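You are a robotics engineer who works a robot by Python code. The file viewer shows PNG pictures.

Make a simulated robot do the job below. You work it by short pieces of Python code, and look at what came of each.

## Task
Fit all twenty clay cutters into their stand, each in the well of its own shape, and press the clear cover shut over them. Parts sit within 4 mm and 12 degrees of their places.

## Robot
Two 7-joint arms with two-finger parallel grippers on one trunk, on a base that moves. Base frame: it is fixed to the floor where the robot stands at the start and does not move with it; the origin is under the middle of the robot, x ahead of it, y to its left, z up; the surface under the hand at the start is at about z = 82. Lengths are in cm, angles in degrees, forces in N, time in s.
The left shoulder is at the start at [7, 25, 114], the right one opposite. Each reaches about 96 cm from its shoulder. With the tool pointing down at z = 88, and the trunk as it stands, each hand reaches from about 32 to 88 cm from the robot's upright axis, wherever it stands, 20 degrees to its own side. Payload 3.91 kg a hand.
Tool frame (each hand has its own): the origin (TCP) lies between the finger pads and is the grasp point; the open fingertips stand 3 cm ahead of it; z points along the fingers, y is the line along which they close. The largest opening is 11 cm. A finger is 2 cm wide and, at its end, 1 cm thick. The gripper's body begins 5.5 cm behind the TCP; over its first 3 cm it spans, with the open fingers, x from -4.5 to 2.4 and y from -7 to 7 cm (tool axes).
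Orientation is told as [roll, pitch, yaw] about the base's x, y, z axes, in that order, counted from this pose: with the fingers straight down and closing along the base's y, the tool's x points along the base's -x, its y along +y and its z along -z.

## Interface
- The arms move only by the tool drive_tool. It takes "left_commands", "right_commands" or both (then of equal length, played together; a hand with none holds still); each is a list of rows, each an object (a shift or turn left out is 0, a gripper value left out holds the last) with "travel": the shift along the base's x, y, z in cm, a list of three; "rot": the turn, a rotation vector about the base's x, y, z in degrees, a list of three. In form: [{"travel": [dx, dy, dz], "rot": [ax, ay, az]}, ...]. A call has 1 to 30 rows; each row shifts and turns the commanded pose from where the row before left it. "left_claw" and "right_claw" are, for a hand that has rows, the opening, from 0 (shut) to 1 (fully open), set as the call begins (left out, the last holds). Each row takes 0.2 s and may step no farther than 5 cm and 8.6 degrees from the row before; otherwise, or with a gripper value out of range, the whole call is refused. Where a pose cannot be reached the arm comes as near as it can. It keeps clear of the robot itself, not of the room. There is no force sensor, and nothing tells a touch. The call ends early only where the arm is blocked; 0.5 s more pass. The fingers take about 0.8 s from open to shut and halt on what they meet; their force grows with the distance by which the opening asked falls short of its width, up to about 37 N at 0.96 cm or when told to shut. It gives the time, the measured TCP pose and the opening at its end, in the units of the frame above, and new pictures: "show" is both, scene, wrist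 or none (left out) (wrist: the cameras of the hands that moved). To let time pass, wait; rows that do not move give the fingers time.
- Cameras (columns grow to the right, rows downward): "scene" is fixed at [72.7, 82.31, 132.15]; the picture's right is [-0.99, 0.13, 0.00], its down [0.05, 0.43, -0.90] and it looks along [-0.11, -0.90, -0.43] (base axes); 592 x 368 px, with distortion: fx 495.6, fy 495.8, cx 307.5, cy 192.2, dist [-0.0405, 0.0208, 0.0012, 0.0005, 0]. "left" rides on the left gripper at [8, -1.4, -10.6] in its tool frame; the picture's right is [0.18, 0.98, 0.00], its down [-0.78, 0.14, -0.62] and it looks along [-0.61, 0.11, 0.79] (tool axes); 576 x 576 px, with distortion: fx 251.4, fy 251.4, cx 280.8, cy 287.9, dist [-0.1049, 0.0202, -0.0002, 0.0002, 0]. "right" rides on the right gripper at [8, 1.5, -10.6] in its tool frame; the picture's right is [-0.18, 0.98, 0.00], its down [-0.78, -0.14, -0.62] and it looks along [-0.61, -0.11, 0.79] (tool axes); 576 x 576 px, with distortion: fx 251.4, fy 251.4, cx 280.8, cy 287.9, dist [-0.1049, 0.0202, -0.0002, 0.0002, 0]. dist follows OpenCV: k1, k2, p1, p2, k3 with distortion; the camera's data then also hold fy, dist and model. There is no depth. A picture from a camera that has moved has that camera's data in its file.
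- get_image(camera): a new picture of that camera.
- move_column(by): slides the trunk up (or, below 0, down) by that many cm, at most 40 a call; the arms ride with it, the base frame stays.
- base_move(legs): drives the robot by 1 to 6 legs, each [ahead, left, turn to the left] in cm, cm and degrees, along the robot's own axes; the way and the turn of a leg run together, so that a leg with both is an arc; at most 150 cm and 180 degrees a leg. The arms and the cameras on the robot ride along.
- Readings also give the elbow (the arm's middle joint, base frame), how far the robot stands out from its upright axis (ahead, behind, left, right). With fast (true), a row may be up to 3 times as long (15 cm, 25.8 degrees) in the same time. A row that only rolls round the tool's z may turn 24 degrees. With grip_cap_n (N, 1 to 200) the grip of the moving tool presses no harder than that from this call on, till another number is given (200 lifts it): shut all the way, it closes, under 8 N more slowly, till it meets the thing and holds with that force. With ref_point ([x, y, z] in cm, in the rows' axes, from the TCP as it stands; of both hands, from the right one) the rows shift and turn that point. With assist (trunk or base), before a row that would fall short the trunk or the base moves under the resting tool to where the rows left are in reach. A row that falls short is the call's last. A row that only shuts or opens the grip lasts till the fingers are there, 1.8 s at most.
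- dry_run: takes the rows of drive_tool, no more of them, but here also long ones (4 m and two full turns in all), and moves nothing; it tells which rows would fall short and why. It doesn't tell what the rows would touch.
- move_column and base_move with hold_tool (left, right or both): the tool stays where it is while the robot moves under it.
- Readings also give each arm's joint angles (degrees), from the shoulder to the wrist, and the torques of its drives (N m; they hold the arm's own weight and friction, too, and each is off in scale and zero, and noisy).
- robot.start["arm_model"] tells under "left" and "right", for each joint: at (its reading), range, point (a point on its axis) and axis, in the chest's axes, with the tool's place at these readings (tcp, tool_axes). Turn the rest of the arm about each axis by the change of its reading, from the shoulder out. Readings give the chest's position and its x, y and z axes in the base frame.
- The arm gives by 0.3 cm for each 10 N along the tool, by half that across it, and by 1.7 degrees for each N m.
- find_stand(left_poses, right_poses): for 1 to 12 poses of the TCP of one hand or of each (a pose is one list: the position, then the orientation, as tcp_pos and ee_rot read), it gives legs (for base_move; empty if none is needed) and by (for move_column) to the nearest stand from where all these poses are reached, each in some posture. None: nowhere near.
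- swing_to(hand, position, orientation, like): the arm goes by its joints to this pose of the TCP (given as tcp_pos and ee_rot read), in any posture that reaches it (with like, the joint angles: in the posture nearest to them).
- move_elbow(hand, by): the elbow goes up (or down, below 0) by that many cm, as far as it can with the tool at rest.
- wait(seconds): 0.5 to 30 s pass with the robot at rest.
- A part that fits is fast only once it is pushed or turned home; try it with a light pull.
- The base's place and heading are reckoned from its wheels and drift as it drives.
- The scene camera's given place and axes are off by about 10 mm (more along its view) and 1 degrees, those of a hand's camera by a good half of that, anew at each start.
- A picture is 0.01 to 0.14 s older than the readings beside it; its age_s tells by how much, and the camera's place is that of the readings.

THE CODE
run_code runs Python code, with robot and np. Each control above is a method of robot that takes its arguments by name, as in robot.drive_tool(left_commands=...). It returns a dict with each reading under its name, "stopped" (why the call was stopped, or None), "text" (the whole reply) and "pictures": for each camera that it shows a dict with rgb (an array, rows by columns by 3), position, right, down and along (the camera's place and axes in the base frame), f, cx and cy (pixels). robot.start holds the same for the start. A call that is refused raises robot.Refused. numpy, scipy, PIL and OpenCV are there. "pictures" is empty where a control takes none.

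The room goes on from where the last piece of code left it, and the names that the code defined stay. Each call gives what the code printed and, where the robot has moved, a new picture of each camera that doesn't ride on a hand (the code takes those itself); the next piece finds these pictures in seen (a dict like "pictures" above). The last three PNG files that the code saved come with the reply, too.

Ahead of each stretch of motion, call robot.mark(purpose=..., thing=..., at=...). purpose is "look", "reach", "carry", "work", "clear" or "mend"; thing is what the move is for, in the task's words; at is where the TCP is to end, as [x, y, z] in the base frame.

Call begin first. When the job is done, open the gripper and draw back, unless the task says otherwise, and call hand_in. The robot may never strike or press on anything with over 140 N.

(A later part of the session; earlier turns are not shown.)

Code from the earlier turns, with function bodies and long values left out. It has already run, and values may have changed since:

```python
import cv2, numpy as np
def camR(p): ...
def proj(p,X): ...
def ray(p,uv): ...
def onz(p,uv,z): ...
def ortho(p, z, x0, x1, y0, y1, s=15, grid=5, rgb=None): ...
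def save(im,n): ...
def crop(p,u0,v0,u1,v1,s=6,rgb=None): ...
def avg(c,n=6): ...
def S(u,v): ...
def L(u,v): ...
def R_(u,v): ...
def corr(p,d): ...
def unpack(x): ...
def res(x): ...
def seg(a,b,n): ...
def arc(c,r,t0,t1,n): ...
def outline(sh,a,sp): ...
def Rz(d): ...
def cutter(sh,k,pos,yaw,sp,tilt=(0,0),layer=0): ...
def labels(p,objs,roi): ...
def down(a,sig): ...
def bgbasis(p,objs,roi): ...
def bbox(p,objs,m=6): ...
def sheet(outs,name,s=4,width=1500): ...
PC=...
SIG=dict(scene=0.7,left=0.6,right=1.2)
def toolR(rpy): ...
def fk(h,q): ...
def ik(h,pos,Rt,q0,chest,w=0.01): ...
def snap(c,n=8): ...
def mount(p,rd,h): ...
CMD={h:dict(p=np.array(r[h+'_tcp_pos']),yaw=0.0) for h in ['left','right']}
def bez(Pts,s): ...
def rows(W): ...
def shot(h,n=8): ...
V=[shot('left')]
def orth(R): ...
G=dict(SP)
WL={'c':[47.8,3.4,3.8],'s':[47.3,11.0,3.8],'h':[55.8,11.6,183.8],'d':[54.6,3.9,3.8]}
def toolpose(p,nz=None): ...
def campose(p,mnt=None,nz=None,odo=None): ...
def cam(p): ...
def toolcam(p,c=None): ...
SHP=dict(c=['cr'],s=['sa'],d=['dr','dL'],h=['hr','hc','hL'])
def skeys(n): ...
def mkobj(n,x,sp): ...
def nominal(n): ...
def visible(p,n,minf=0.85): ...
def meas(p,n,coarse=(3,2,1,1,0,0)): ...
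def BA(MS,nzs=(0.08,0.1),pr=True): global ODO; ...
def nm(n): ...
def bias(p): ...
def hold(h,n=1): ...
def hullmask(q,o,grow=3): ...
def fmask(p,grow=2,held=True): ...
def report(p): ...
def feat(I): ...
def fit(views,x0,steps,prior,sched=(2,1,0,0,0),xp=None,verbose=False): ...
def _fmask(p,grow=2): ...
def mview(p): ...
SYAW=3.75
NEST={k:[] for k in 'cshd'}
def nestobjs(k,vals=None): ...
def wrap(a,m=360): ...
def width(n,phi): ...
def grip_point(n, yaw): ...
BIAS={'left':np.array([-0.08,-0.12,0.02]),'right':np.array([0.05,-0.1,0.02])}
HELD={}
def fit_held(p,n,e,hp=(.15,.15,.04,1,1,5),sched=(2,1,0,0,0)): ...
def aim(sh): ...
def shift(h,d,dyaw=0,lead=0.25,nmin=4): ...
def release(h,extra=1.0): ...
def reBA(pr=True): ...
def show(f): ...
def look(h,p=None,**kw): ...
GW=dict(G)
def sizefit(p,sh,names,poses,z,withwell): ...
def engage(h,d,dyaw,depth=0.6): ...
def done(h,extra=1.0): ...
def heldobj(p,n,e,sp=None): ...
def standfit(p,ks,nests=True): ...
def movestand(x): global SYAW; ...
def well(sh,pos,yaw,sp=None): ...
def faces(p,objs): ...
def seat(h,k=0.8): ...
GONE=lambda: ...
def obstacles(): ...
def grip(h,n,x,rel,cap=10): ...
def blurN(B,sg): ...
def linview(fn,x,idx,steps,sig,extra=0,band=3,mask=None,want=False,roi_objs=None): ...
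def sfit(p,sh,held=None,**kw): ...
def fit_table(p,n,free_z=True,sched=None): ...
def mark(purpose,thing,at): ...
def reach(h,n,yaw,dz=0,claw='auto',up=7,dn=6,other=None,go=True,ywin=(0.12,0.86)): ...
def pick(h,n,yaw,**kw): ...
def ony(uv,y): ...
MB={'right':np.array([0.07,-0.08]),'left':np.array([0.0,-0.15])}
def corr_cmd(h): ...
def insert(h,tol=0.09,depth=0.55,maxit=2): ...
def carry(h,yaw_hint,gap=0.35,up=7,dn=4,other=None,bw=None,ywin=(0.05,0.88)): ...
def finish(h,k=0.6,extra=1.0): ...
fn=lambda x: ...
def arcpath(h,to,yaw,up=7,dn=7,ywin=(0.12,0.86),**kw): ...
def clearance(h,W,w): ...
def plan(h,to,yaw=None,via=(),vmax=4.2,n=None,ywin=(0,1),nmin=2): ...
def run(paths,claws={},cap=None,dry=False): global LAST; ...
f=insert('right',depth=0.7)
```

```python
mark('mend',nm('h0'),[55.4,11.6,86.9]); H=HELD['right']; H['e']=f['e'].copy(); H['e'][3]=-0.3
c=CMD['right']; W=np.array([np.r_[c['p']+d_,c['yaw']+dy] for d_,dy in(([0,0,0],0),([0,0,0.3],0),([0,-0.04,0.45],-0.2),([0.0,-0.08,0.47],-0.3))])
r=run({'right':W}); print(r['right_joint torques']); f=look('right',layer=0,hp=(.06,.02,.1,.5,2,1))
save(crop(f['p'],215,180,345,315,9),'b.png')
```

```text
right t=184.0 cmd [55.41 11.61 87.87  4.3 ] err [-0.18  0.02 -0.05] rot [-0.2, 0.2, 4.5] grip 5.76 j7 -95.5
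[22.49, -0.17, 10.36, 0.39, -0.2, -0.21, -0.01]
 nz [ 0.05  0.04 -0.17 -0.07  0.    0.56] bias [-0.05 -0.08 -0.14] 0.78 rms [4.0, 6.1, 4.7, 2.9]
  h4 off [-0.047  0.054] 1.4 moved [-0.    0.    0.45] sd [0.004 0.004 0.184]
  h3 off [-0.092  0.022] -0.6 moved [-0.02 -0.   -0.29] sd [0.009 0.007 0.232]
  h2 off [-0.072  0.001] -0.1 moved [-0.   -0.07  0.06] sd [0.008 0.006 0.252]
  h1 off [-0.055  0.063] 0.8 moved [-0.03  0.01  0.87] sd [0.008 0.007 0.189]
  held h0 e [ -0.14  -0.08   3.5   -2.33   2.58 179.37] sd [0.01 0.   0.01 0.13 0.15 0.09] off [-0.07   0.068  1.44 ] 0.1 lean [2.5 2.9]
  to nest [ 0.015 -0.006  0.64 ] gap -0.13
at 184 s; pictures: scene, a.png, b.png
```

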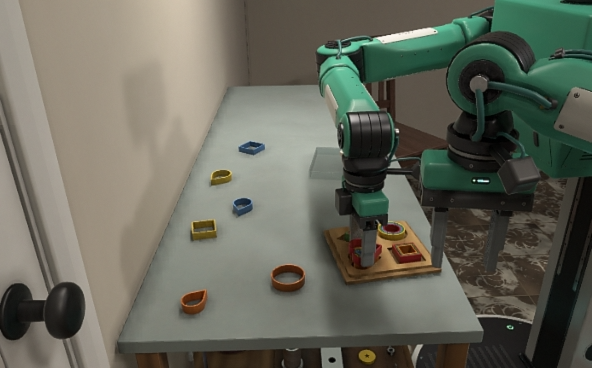

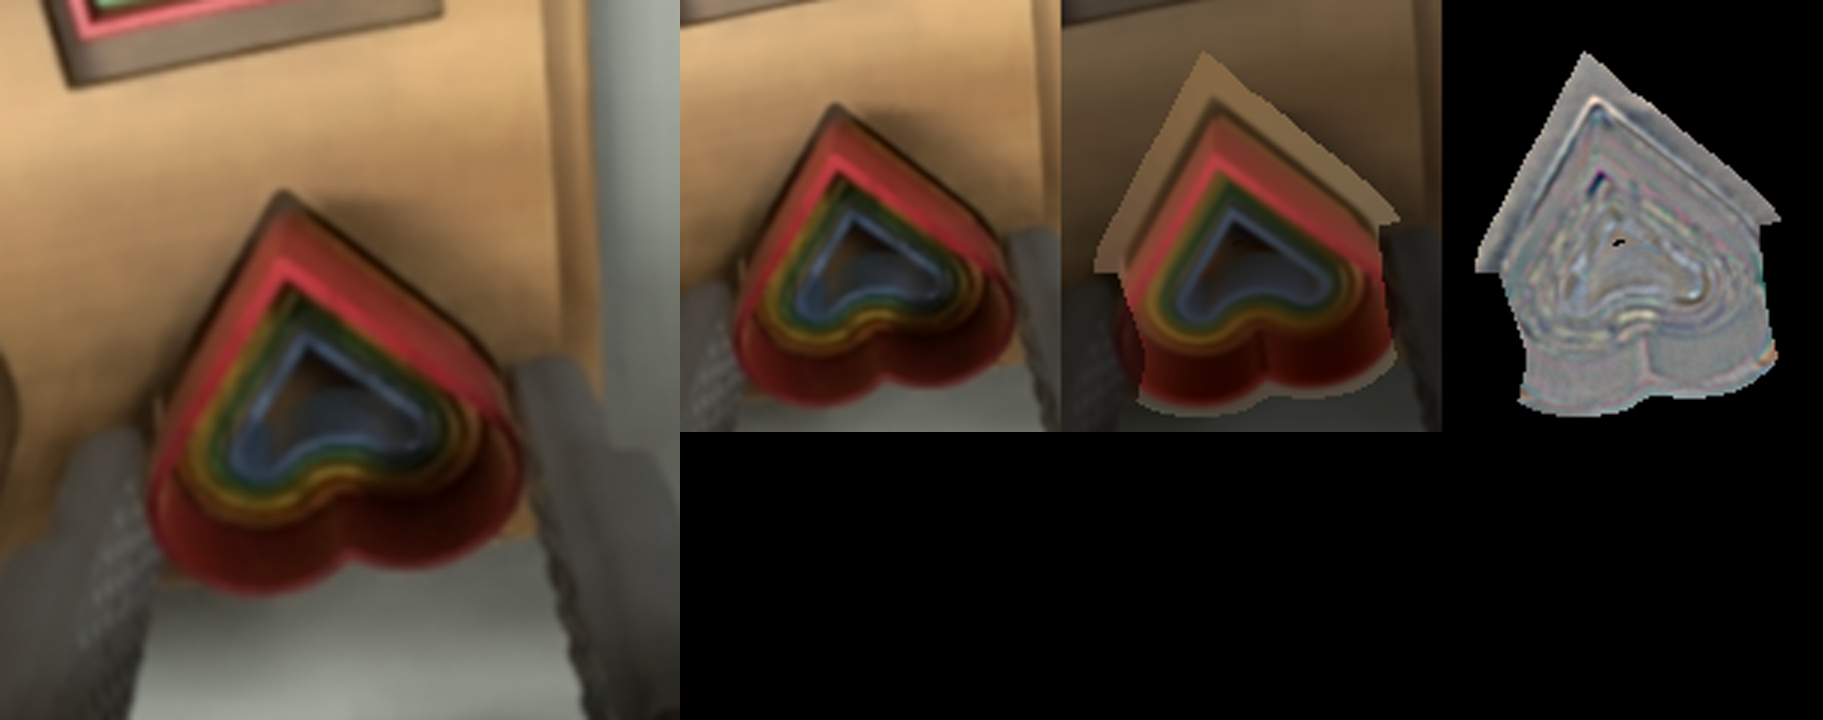

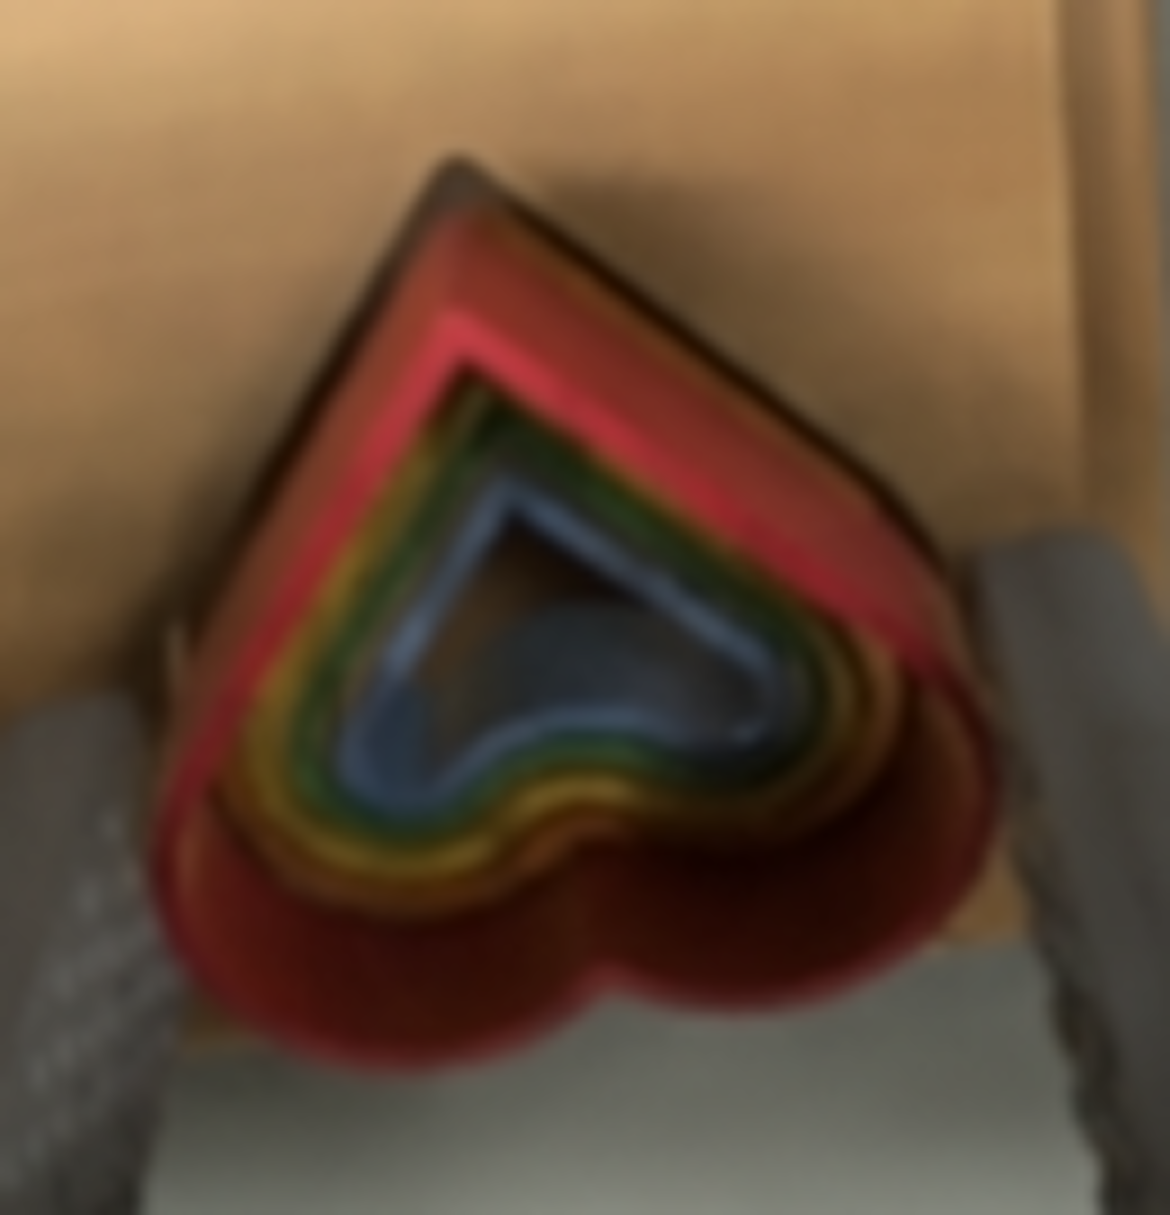

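```python
H['e']=f['e'].copy()
c=CMD['right']; W=np.array([np.r_[c['p']+d_,c['yaw']] for d_ in([0,0,0],[-0.03,-0.1,0],[-0.06,-0.2,0],[-0.06,-0.2,-0.12],[-0.06,-0.19,-0.4],[-0.05,-0.17,-0.58])])
r=run({'right':W}); print(r['right_joint torques']); f=look('right',layer=0,hp=(.06,.02,.15,1,2,1))
```

```text
right t=185.3 cmd [55.36 11.44 87.29  4.3 ] err [-0.07 -0.09  0.1 ] rot [-0.2, 0.2, 4.5] grip 5.76 j7 -95.4
[22.79, -1.05, 10.28, -0.06, -0.26, -0.31, -0.06]
 nz [-0.05 -0.05 -0.11 -0.18 -0.05  0.21] bias [-0.11 -0.09  0.02] 0.5 rms [4.0, 6.1, 4.7, 3.0]
  h4 off [-0.051  0.055] 1.1 moved [-0.01  0.    0.13] sd [0.004 0.004 0.148]
  h3 off [-0.092  0.006] -0.6 moved [-0.02 -0.02 -0.26] sd [0.01  0.007 0.246]
  h2 off [-0.083 -0.008] 0.3 moved [-0.01 -0.08  0.39] sd [0.009 0.008 0.233]
  h1 off [-0.129 -0.054] 1.8 moved [-0.1  -0.11  1.88] sd [0.01  0.009 0.27 ]
  held h0 e [ -0.12  -0.07   3.45  -2.47   2.45 179.51] sd [0.01 0.01 0.02 0.16 0.18 0.1 ] off [-0.197 -0.112  1.077] -0.0 lean [2.3 3.1]
  to nest [0.068 0.058 1.801] gap -0.5
at 185 s; pictures: scene, a.png
```

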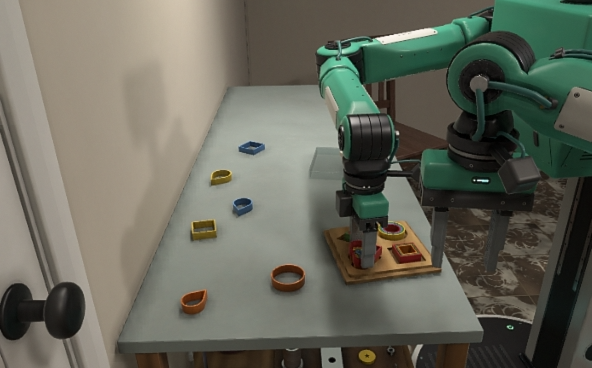

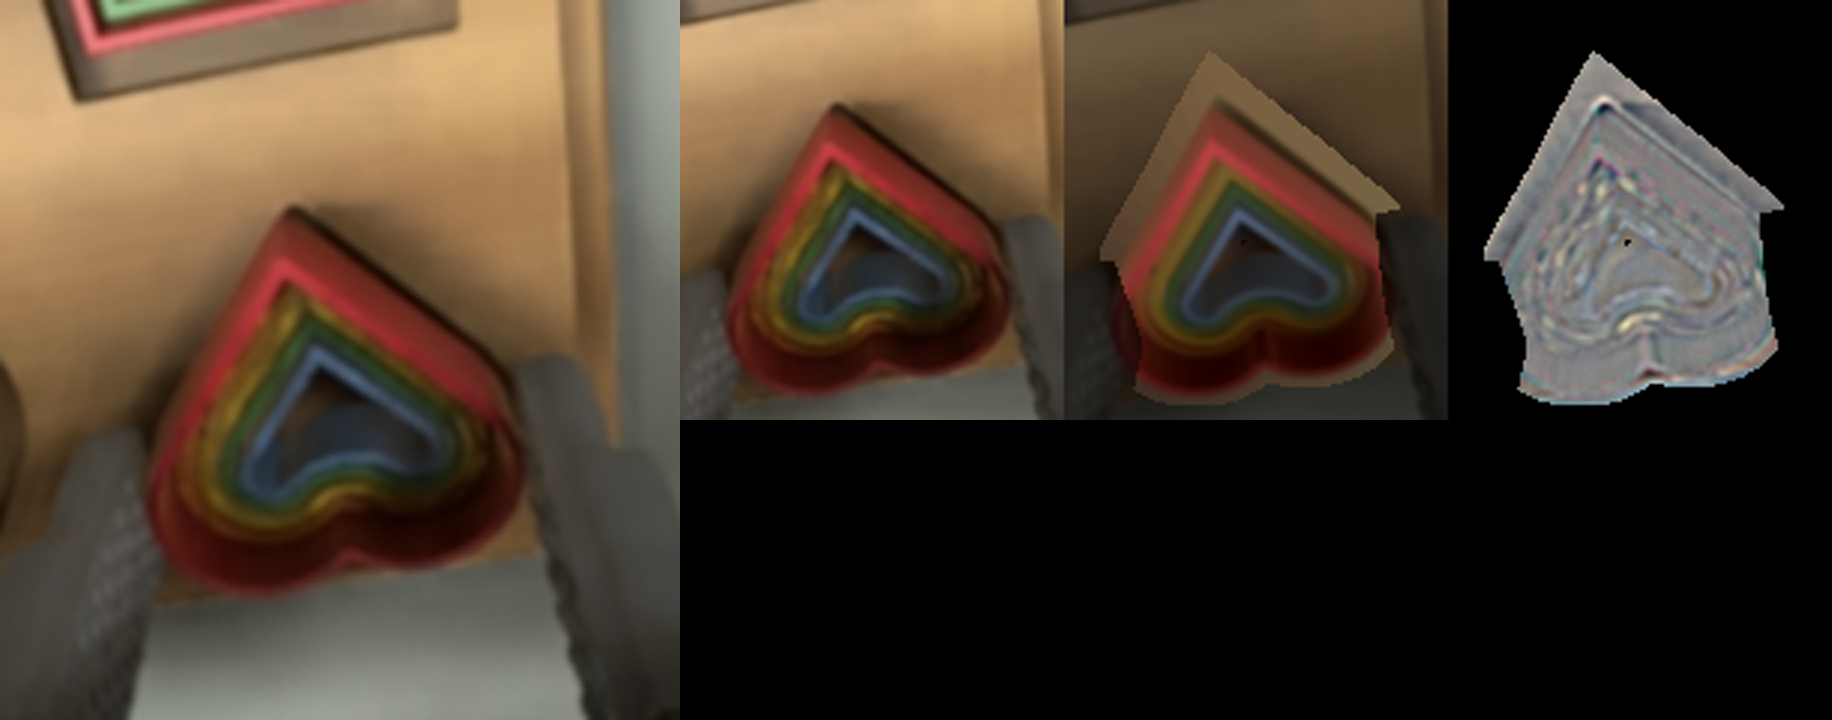

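```python
for i,v in enumerate(V): print(i,v['cam'][0],v['cmd']['p'].round(1),round(v['cmd']['yaw']),v.get('held',('',))[0],end=' | ')
print()
def wellfit(p,k,nest,shape=False):
    q=cam(p); ks=SHP[k]; m=fmask(p)
    def fn(x):
        old=dict(GW); GW.update(dict(zip(ks,x[3:3+len(ks)]))); w=well(k,(x[0],x[1],G['zw']),x[2]); GW.update(old)
        return q,[w]+[cutter(k,int(e[0][1]),(v[0],v[1],G['zw']),v[2],G) for e,v in zip(nest,x[3+len(ks):].reshape(-1,3))]
    x0=np.r_[WL[k],[GW[a] for a in ks],np.ravel([e[1:] for e in nest])]
    x,sd,o,_=fit([dict(fn=fn,sig=SIG[p['cam']],mask=m)],x0,[.02,.02,.4]+[.02]*len(ks)+[.02,.02,.6]*len(nest),[.1,.1,1 if k!='c' else 1e-3]+[.08 if shape else 1e-3]*len(ks)+[.05,.05,1.5 if k!='c' else 1e-3]*len(nest),sched=(0.6,0.3,0,0,0))
    print(k,(x-x0)[:3+len(ks)].round(3),sd[:3].round(3),round(o[0]['rms'],1)); return o
idx=[i for i,v in enumerate(V) if v['cam']=='left' and np.linalg.norm(v['cmd']['p'][:2]-WL['c'][:2])<0.6][-2:]+[i for i,v in enumerate(V) if v['cam']=='right' and np.linalg.norm(v['cmd']['p'][:2]-WL['d'][:2])<0.6][::3]
os_=[]
for i in idx:
    print(i); wellfit(V[i],'h',NEST['h'][:3]); os_+=wellfit(V[i],'h',NEST['h'][:3],True)
sheet(os_,'a.png',2)
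```

```text
0 l [58.3 22.6 90. ] 0  | 1 l [58.6 22.7 85.4] 0  | 2 l [55.6 11.7 88.5] -177 h4 | 3 l [55.1 11.8 86.4] -176 h4 | 4 l [55.1 11.8 86.4] -176  | 5 l [69.4 22.5 85.5] -25  | 6 l [55.5 11.8 88.4] 5 h3 | 7 l [55.5 11.8 87.3] 5 h3 | 8 l [55.5 11.8 86.6] 5  | 9 l [80.   8.3 85.5] -33  | 10 l [55.2 11.7 88.4] -177 h2 | 11 l [55.2 11.8 87.4] -176 h2 | 12 l [55.2 11.8 86.5] -177  | 13 l [68.4 -1.  85.5] -176  | 14 l [47.7  3.8 87.7] -176 c4 | 15 l [47.7  3.7 86.5] -176  | 16 l [62.9 -8.9 85.5] -176  | 17 l [47.7  3.6 88.3] -176 c3 | 18 l [47.7  3.2 88.4] -176 c3 | 19 l [47.7  3.3 87.7] -176 c3 | 20 l [47.6  3.4 86.8] -176  | 21 r [ 66.8 -17.7  85.8] 9  | 22 r [47.1 10.9 87.8] 4 s4 | 23 r [47.  10.9 86.9] 4  | 24 r [ 59.2 -16.4  85.9] 4  | 25 r [47.6  3.3 88.9] 4 c2 | 26 r [47.7  3.3 88. ] 4 c2 | 27 r [47.6  3.3 87. ] 4  | 28 r [ 69.2 -33.1  85.9] 0  | 29 r [47.8  3.3 88.9] 4 c1 | 30 r [ 65.3 -25.1  85.6] 0  | 31 r [47.7  3.2 88.7] 4 c1 | 32 r [47.6  3.4 88.5] 4 c1 | 33 r [47.6  3.4 87.7] 4 c1 | 34 r [47.6  3.4 87. ] 4  | 35 r [ 84.7 -19.4  85.6] -13  | 36 r [46.9 10.9 88.6] 4 s3 | 37 r [46.8 11.  88.4] 4 s3 | 38 r [46.9 11.  87.6] 4 s3 | 39 r [46.9 11.  87. ] 4  | 40 r [ 72.8 -21.   85.6] -9  | 41 r [47.  11.  88.5] 5 s2 | 42 r [47.1 11.1 88.5] 5 s2 | 43 r [47.1 11.  87.7] 4 s2 | 44 r [47.1 11.1 86.9] 4  | 45 r [ 82.4 -41.4  88.6] -8  | 46 r [ 82.2 -40.9  85.6] -8  | 47 r [54.2  3.9 87.9] -193 d4 | 48 r [54.4  3.9 86.9] -193  | 49 r [ 64.6 -44.5  88.6] -205  | 50 r [ 64.5 -44.2  85.5] -205  | 51 r [54.4  4.  88.7] 10 d3 | 52 r [54.5  3.9 88.5] 11 d3 | 53 r [54.4  3.9 87.7] 10 d3 | 54 r [54.4  3.9 86.9] 11  | 55 r [ 81.1 -47.6  85.6] -7  | 56 r [55.3 11.6 88.6] -175 h1 | 57 r [55.4 11.5 87.6] -175 h1 | 58 r [55.4 11.6 88.3] -175 h1 | 59 r [55.4 11.6 87.7] -175 h1 | 60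 r [55.5 11.6 86.9] -176  | 61 r [45.4 -8.5 85.6] -210  | 62 r [55.3 11.6 88.5] 5 h0 | 63 r [55.4 11.7 88.3] 5 h0 | 64 r [55.4 11.7 88.3] 5 h0 | 65 r [55.4 11.7 87.4] 5 h0 | 66 r [55.4 11.6 87.9] 4 h0 | 67 r [55.4 11.4 87.3] 4 h0 | 
19
h [ 0.004 -0.007 -0.366  0.     0.     0.   ] [0.001 0.001 0.037] 5.7
h [-0.001 -0.009 -0.189 -0.002 -0.001 -0.068] [0.001 0.001 0.032] 5.5
20
h [ 0.009 -0.004 -0.568  0.     0.     0.   ] [0.001 0.001 0.041] 5.6
h [-0.004 -0.008 -0.2   -0.    -0.001 -0.062] [0.001 0.001 0.037] 5.5
47
h [-0.007  0.007 -0.297  0.     0.     0.   ] [0.003 0.004 0.104] 4.0
h [ 0.004 -0.02  -0.1   -0.026  0.002 -0.087] [0.005 0.004 0.091] 3.9
52
h [0.056 0.018 0.101 0.    0.    0.   ] [0.004 0.003 0.082] 4.0
h [-0.     0.    -0.106 -0.014 -0.017 -0.091] [0.004 0.003 0.079] 3.9
at 185 s; pictures: a.png
```

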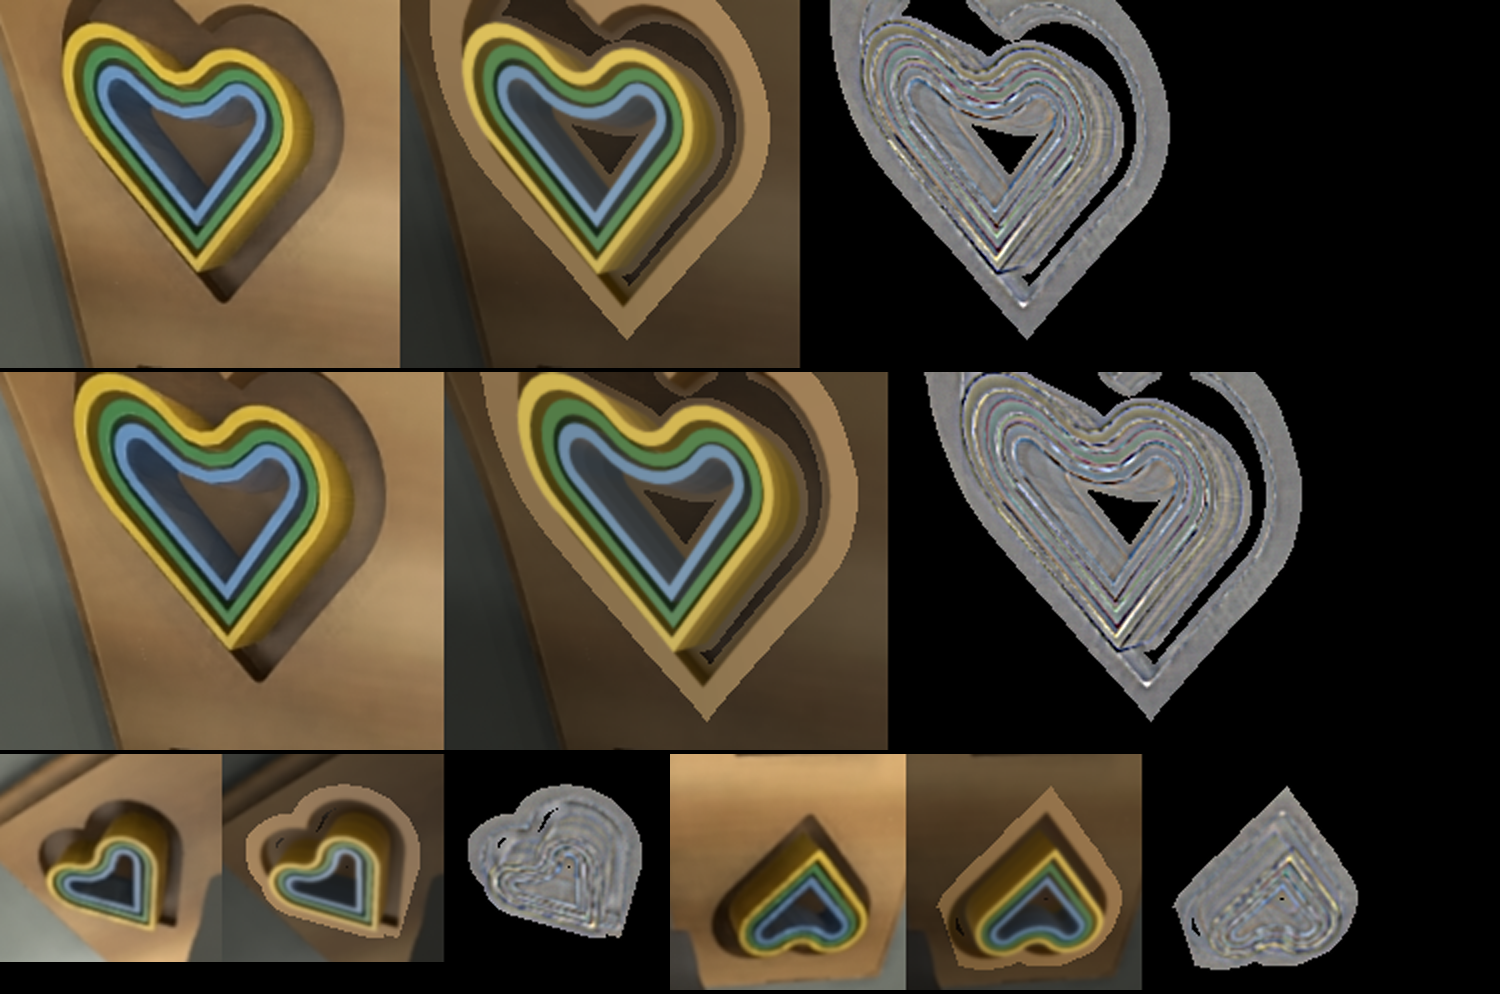

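```python
GW['hL']-=0.068; WL['h'][2]-=0.18
for i in(19,20): sizefit(V[i],'h',['h4','h3','h2'],[e[1:] for e in NEST['h'][:3]],G['zw'],True)
sizefit(V[52],'c',[e[0] for e in NEST['c']],[e[1:] for e in NEST['c']],G['zw'],True)
sizefit(V[52],'s',[e[0] for e in NEST['s']],[e[1:] for e in NEST['s']],G['zw'],True)
sizefit(V[63],'s',[e[0] for e in NEST['s']],[e[1:] for e in NEST['s']],G['zw'],True)
sizefit(V[63],'d',[e[0] for e in NEST['d']],[e[1:] for e in NEST['d']],G['zw'],True)
for i in(19,20): wellfit(V[i],'d',[],True); wellfit(V[i],'s',[],True)
wellfit(V[52],'c',NEST['c'],True); wellfit(V[52],'s',NEST['s'],True); wellfit(V[63],'c',NEST['c'],True); wellfit(V[63],'s',NEST['s'],True); o=wellfit(V[63],'d',NEST['d'],True)
print({k:round(G[k],3) for k in G}); print({k:round(GW[k],3) for k in GW})
```

```text
['h4', 'h3', 'h2'] {'hr': 1.701, 'hc': 1.198, 'hL': 3.921, 'pitch': 0.3, 't': 0.177, 'h': 1.53} [  55.49   11.41 -174.71   55.45   11.37 -176.21   55.42   11.45 -175.91] 4.6
['h4', 'h3', 'h2'] {'hr': 1.699, 'hc': 1.195, 'hL': 3.917, 'pitch': 0.299, 't': 0.177, 'h': 1.541} [  55.49   11.4  -174.69   55.45   11.37 -176.25   55.42   11.45 -175.91] 4.7
['c4', 'c3', 'c2', 'c1'] {'cr': 2.865, 'pitch': 0.302, 't': 0.192, 'h': 1.455} [47.61  3.24  0.52 47.62  3.22  0.   47.6   3.18  0.   47.66  3.18  0.  ] 4.3
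['s4', 's3', 's2'] {'sa': 2.592, 'pitch': 0.3, 't': 0.188, 'h': 1.52} [46.92 10.78  4.66 46.89 10.79  4.46 46.94 10.74  4.45] 3.5
['s4', 's3', 's2'] {'sa': 2.595, 'pitch': 0.301, 't': 0.178, 'h': 1.466} [46.91 10.75  4.61 46.88 10.75  4.49 46.94 10.71  4.47] 4.3
['d4', 'd3'] {'dr': 2.437, 'dL': 4.068, 'pitch': 0.309, 't': 0.196, 'h': 1.519} [54.38  3.66  3.83 54.36  3.59  4.15] 2.9
d [-0.018 -0.011 -0.346 -0.02   0.   ] [0.001 0.    0.014] 4.2
s [-0.01  -0.027 -0.103  0.   ] [0.001 0.001 0.028] 2.4
d [-0.018 -0.02  -0.243 -0.018  0.004] [0.    0.    0.012] 4.2
s [-0.032 -0.024 -0.141  0.007] [0.001 0.001 0.026] 2.3
c [ 0.008 -0.011  0.     0.009] [0.002 0.002 0.001] 4.5
s [-0.007 -0.015 -0.264 -0.013] [0.001 0.001 0.02 ] 3.3
c [-0.007 -0.018  0.    -0.007] [0.002 0.003 0.001] 5.4
s [-0.009 -0.003 -0.146 -0.015] [0.001 0.001 0.014] 4.2
d [-0.002 -0.012 -0.256 -0.013  0.007] [0.004 0.003 0.189] 2.8
{'cr': 2.845, 'sa': 2.582, 'dr': 2.4, 'dL': 4.01, 'hr': 1.692, 'hc': 1.2, 'hL': 3.97, 'pitch': 0.3, 't': 0.178, 'h': 1.575, 'wc': np.float64(0.164), 'wd': np.float64(0.568), 'zt': np.float64(81.791), 'zw': np.float64(82.792)}
{'cr': np.float64(2.799), 'sa': np.float64(2.541), 'dr': np.float64(2.361), 'dL': np.float64(3.952), 'hr': np.float64(1.663), 'hc': np.float64(1.2), 'hL': np.float64(3.843), 'pitch': np.float64(0.295), 't': np.float64(0.165), 'h': np.float64(1.577), 'wc': np.float64(0.164), 'wd': np.float64(0.568), 'zt': np.float64(81.791), 'zw': np.float64(82.792)}
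at 185 s; pictures: none, as the robot has not moved
```

```python
G.update(hr=1.70,hc=1.197,hL=3.92,cr=2.858,sa=2.592,dr=2.41,dL=4.02,t=0.18,h=1.52); GW['dr']-=0.018; GW['sa']-=0.005
WL['d'][2]-=0.28; WL['s'][2]-=0.17; WL['c'][2]-=0.2; SYAW-=0.2
for k in WL: WL[k][1]-=0.01
H['e']=f['e'].copy(); NEST['h'][3][1:]=[WL['h'][0]-0.12,WL['h'][1]-0.04,WL['h'][2]+0.5]
f=look('right',p=f['p'],layer=0,hp=(.06,.02,.15,1,2,1)); print(toolpose(f['p'])[0][2]-G['zw'])
```

```text
nz [-0.05 -0.07 -0.09  0.02 -0.13  0.16] bias [-0.11 -0.11  0.03] 0.45 rms [3.9, 9.7, 4.7, 3.2]
  h4 off [-0.029  0.052] 1.2 moved [ 0.01 -0.01  0.08] sd [0.004 0.004 0.164]
  h3 off [-0.07   0.014] -0.2 moved [ 0.   -0.02 -0.03] sd [0.011 0.008 0.264]
  h2 off [-0.054  0.001] 0.2 moved [ 0.02 -0.08  0.1 ] sd [0.009 0.007 0.205]
  h1 off [-0.09  -0.054] 1.1 moved [ 0.03 -0.01  0.62] sd [0.008 0.007 0.193]
  held h0 e [ -0.14  -0.08   3.41  -2.69   1.53 179.66] sd [0.01 0.01 0.01 0.16 0.18 0.1 ] off [-0.177 -0.112  1.124] 0.3 lean [1.3 3. ]
  to nest [0.087 0.058 0.844] gap -0.4
4.534769564184472
at 185 s; pictures: a.png
```

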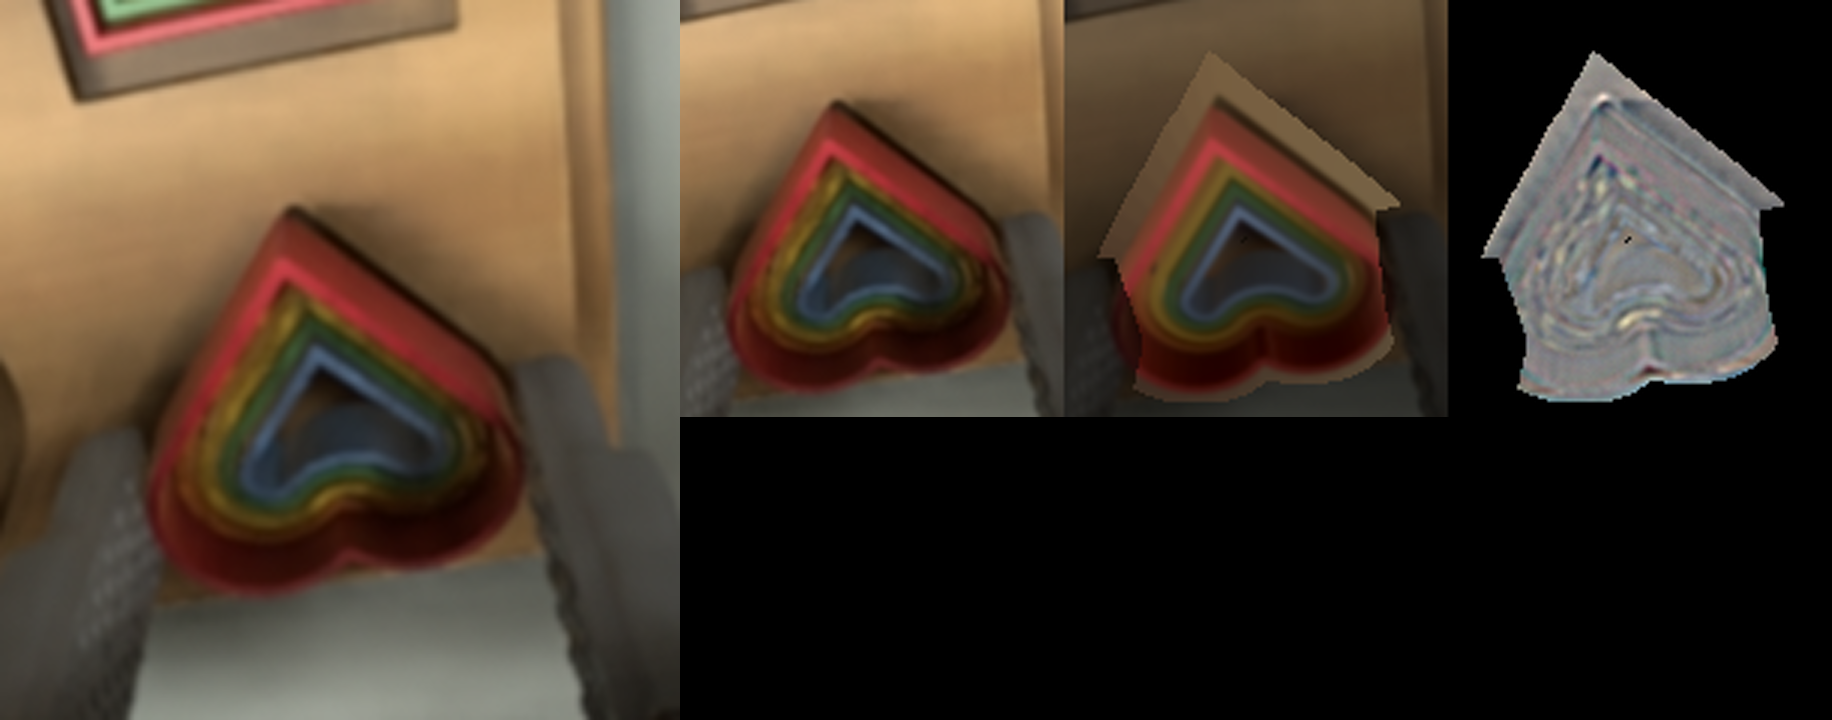

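```python
for k,i in(('c',52),('s',63),('d',63)):
    sfit(V[i],k,update=True,name=None,others=False,nzp=(1e-3,)*6) if False else None
def renest(p,k):
    q=cam(p); nest=NEST[k]
    fn=lambda x:(q,nestobjs(k,x.reshape(-1,3)))
    x,sd,o,_=fit([dict(fn=fn,sig=SIG[p['cam']],mask=fmask(p))],np.ravel([e[1:] for e in nest]),[.02,.02,.6]*len(nest),[.06,.06,1.5 if k!='c' else 1e-3]*len(nest),sched=(0.6,0.3,0,0,0))
    for e,v in zip(nest,x.reshape(-1,3)): e[1:]=list(v)
    print(k,[(e[0],(np.array(e[1:])-WL[k]).round(2).tolist()) for e in nest],round(o[0]['rms'],1)); return o
renest(V[63],'c'); renest(V[63],'s'); renest(V[63],'d')
mark('carry',nm('h0'),[55.5,11.5,86.8]); H['e']=f['e'].copy()
shift('right',[0.15,0.08,-0.36],-0.2); f=look('right',layer=0,hp=(.05,.02,.05,.5,1,1)); print(toolpose(f['p'])[0][2]-G['zw'])
```

```text
c [('c4', [0.07, -0.0, -3.55]), ('c3', [0.08, -0.02, -4.07]), ('c2', [0.07, -0.07, -4.07]), ('c1', [0.11, -0.07, -4.07])] 6.4
s [('s4', [-0.08, -0.01, 0.52]), ('s3', [-0.12, -0.01, 0.4]), ('s2', [-0.05, -0.06, 0.37])] 4.4
d [('d4', [0.08, -0.02, -0.1]), ('d3', [0.06, -0.08, 0.09])] 2.9
right t=186.5 cmd [55.51 11.52 86.93  4.1 ] err [-0.18 -0.11  0.06] rot [-0.3, 0.2, 4.5] grip 5.76 j7 -95.6
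  torq [22.4, -0.43, 10.14, 0.31, -0.24, -0.27, 0.02]
 nz [ 0.12 -0.01 -0.03 -0.22 -0.17  0.26] bias [-0.11 -0.07 -0.02] 0.7 rms [3.8, 6.2, 4.5, 2.8]
  h4 off [-0.032  0.065] 1.2 moved [0.01 0.   0.13] sd [0.003 0.003 0.123]
  h3 off [-0.077  0.03 ] -0.2 moved [-0.   -0.   -0.05] sd [0.007 0.006 0.166]
  h2 off [-0.044  0.011] -0.0 moved [ 0.03 -0.07 -0.08] sd [0.005 0.005 0.094]
  h1 off [-0.058 -0.022] 0.6 moved [0.06 0.02 0.07] sd [0.007 0.007 0.179]
  held h0 e [ -0.15  -0.05   3.42  -1.94   0.97 179.47] sd [0.01 0.01 0.01 0.15 0.22 0.1 ] off [-0.017  0.011  0.704] 0.2 lean [0.9 2.5]
  to nest [-0.041 -0.033  0.411] gap -0.82
4.123821055723582
at 187 s; pictures: scene, a.png
```

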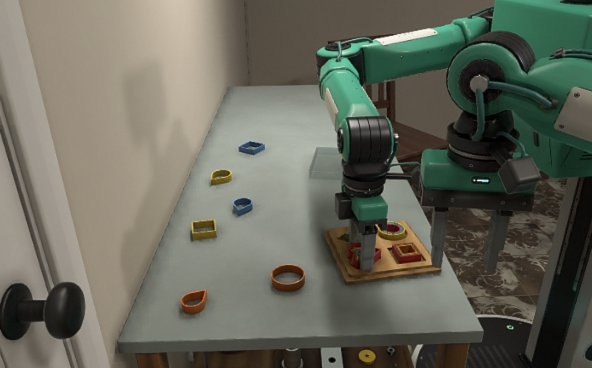

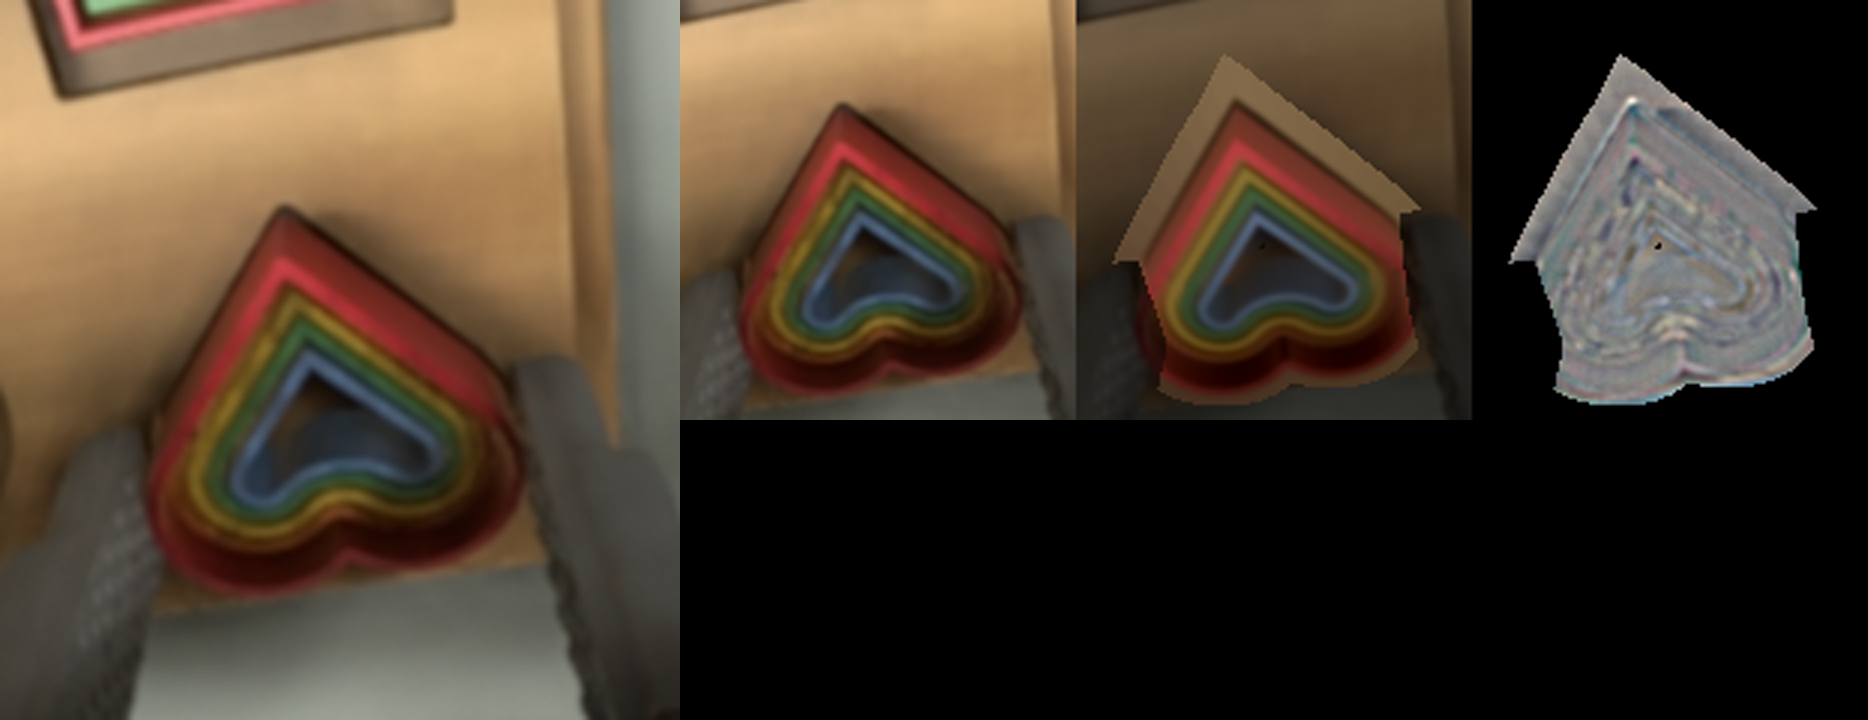

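```python
def flat(p,k):
    q=cam(p); e=NEST[k][-1]
    def fn(x): 
        ob=nestobjs(k); ob[-1]=cutter(k,int(e[0][1]),x[:3],x[5],G,x[3:5]); return q,ob
    x,sd,o,_=fit([dict(fn=fn,sig=SIG[p['cam']],mask=_fmask(p))],[e[1],e[2],G['zw'],0,0,e[3]],[.02,.02,.03,.6,.6,.6],[.2,.2,.3,5,5,2 if k!='c' else 1e-3],sched=(1,0.6,0.3,0,0,0))
    print('  flat?',e[0],'off',(x[:3]-np.r_[WL[k][:2],G['zw']]).round(2),'tilt',x[3:5].round(1),'rms',round(o[0]['rms'],1)); return x
H['e']=f['e'].copy()
for e_,v in zip(NEST['h'],f['nest']): e_[1:]=list(v)
shift('right',[0,0,-0.2],nmin=2); g=done('right'); x=flat(V[-1],'h'); save(crop(V[-1],215,180,345,315,7),'a.png')
```

```text
right t=187.1 cmd [55.51 11.52 86.73  4.1 ] err [-0.28 -0.02  0.15] rot [-0.3, 0.2, 4.5] grip 5.76 j7 -95.6
  torq [22.06, -0.98, 9.98, 0.05, -0.3, -0.28, -0.03]
right t=188.1 cmd [55.51 11.52 86.73  4.1 ] err [-0.26 -0.02  0.12] rot [-0.3, 0.3, 4.5] grip 6.76 j7 -95.7
 nz [ 0.    0.03 -0.19 -0.19  0.08  0.14] bias [-0.13 -0.07 -0.04] 0.71 rms [3.7, 6.0, 4.3, 2.9]
  h4 off [-0.042  0.063] 1.2 moved [-0.01 -0.   -0.05] sd [0.003 0.003 0.092]
  h3 off [-0.082  0.027] -0.3 moved [-0.  -0.  -0.1] sd [0.005 0.005 0.113]
  h2 off [-0.051  0.021] 0.1 moved [-0.01  0.01  0.14] sd [0.003 0.003 0.052]
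  h1 off [-0.053 -0.045] 0.0 moved [ 0.   -0.02 -0.57] sd [0.004 0.004 0.06 ]
  h0 off [-0.026 -0.056] 0.1 moved [-0.01 -0.07 -0.01] sd [0.004 0.004 0.088]
  flat? h0 off [-0.04 -0.06  0.07] tilt [-0.5 -0.4] rms 3.7
at 188 s; pictures: scene, c.png, a.png
```

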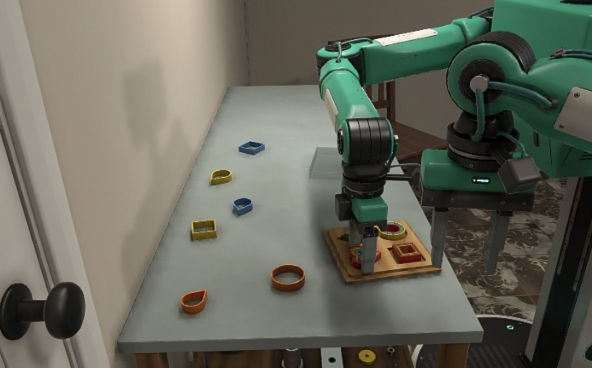

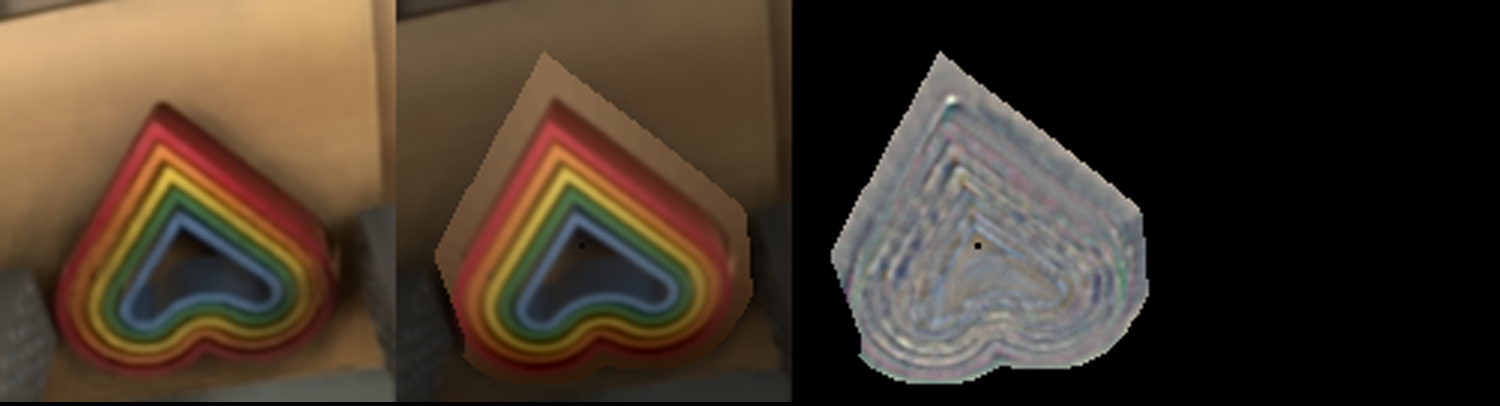

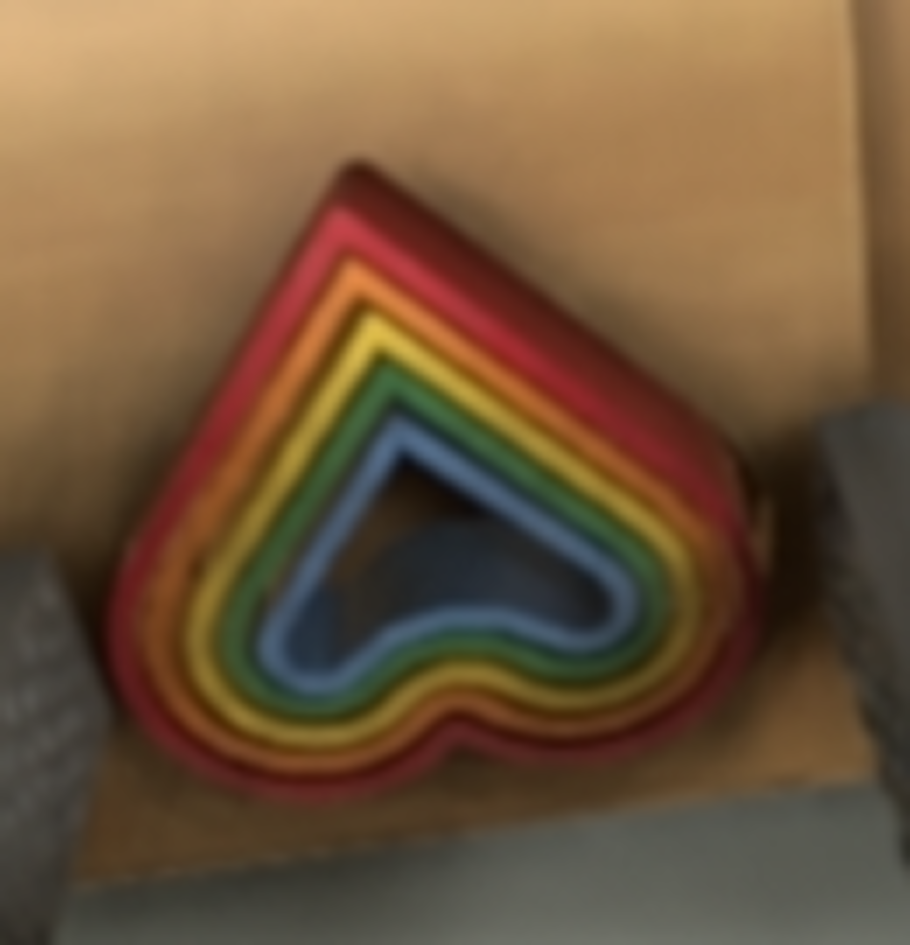

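```python
GZ=3.76; BIAS['left']=np.array([-0.05,-0.12,0.03]); PC['d2']=[83.9,18.52,-133.2]
to=np.r_[PC['s0'][:2],G['zt']+GZ+4]-[0,-0.2,0]; Wr=arcpath('right',to,PC['s0'][2]-90,up=8,dn=3); print(clearance('right',Wr,6.76))
e=pick('left','d2',-110,up=0,dn=8,other={'right':Wr})
```

```text
{'nest h': 0.34, 'stand': 0.12}
d2 width 3.62 rows 13 every row is in reach {'d2': 1.09, 'wall': 2.0}
left t=193.1 cmd [  83.98   18.72   85.52 -110.  ] err [-0.11 -0.08  0.07] rot [0.0, -0.1, -109.8] grip 5.81 j7 -82.8
right t=193.1 cmd [ 72.97 -48.12  89.55 -38.82] err [-0.1  -0.11  0.04] rot [0.1, 0.3, -38.6] grip 6.76 j7 -116.6
 fit [  83.83   18.39   81.67 -133.34] was [  83.9    18.52 -133.2 ] rel [-0.25  0.08  3.85] rms 4.6
 grip point off [-0.16  0.08]
left t=195.0 cmd [  83.98   18.72   85.52 -110.  ] err [-0.12 -0.04  0.06] rot [0.0, 0.1, -109.9] grip 3.52 j7 -82.8
 in hand [ -0.36   0.02   3.83  -0.17  -0.19 -23.34] from [ -0.25   0.08   3.85 -23.53] rms 4.6 width 3.52 3.62
at 195 s; pictures: scene, b.png
```

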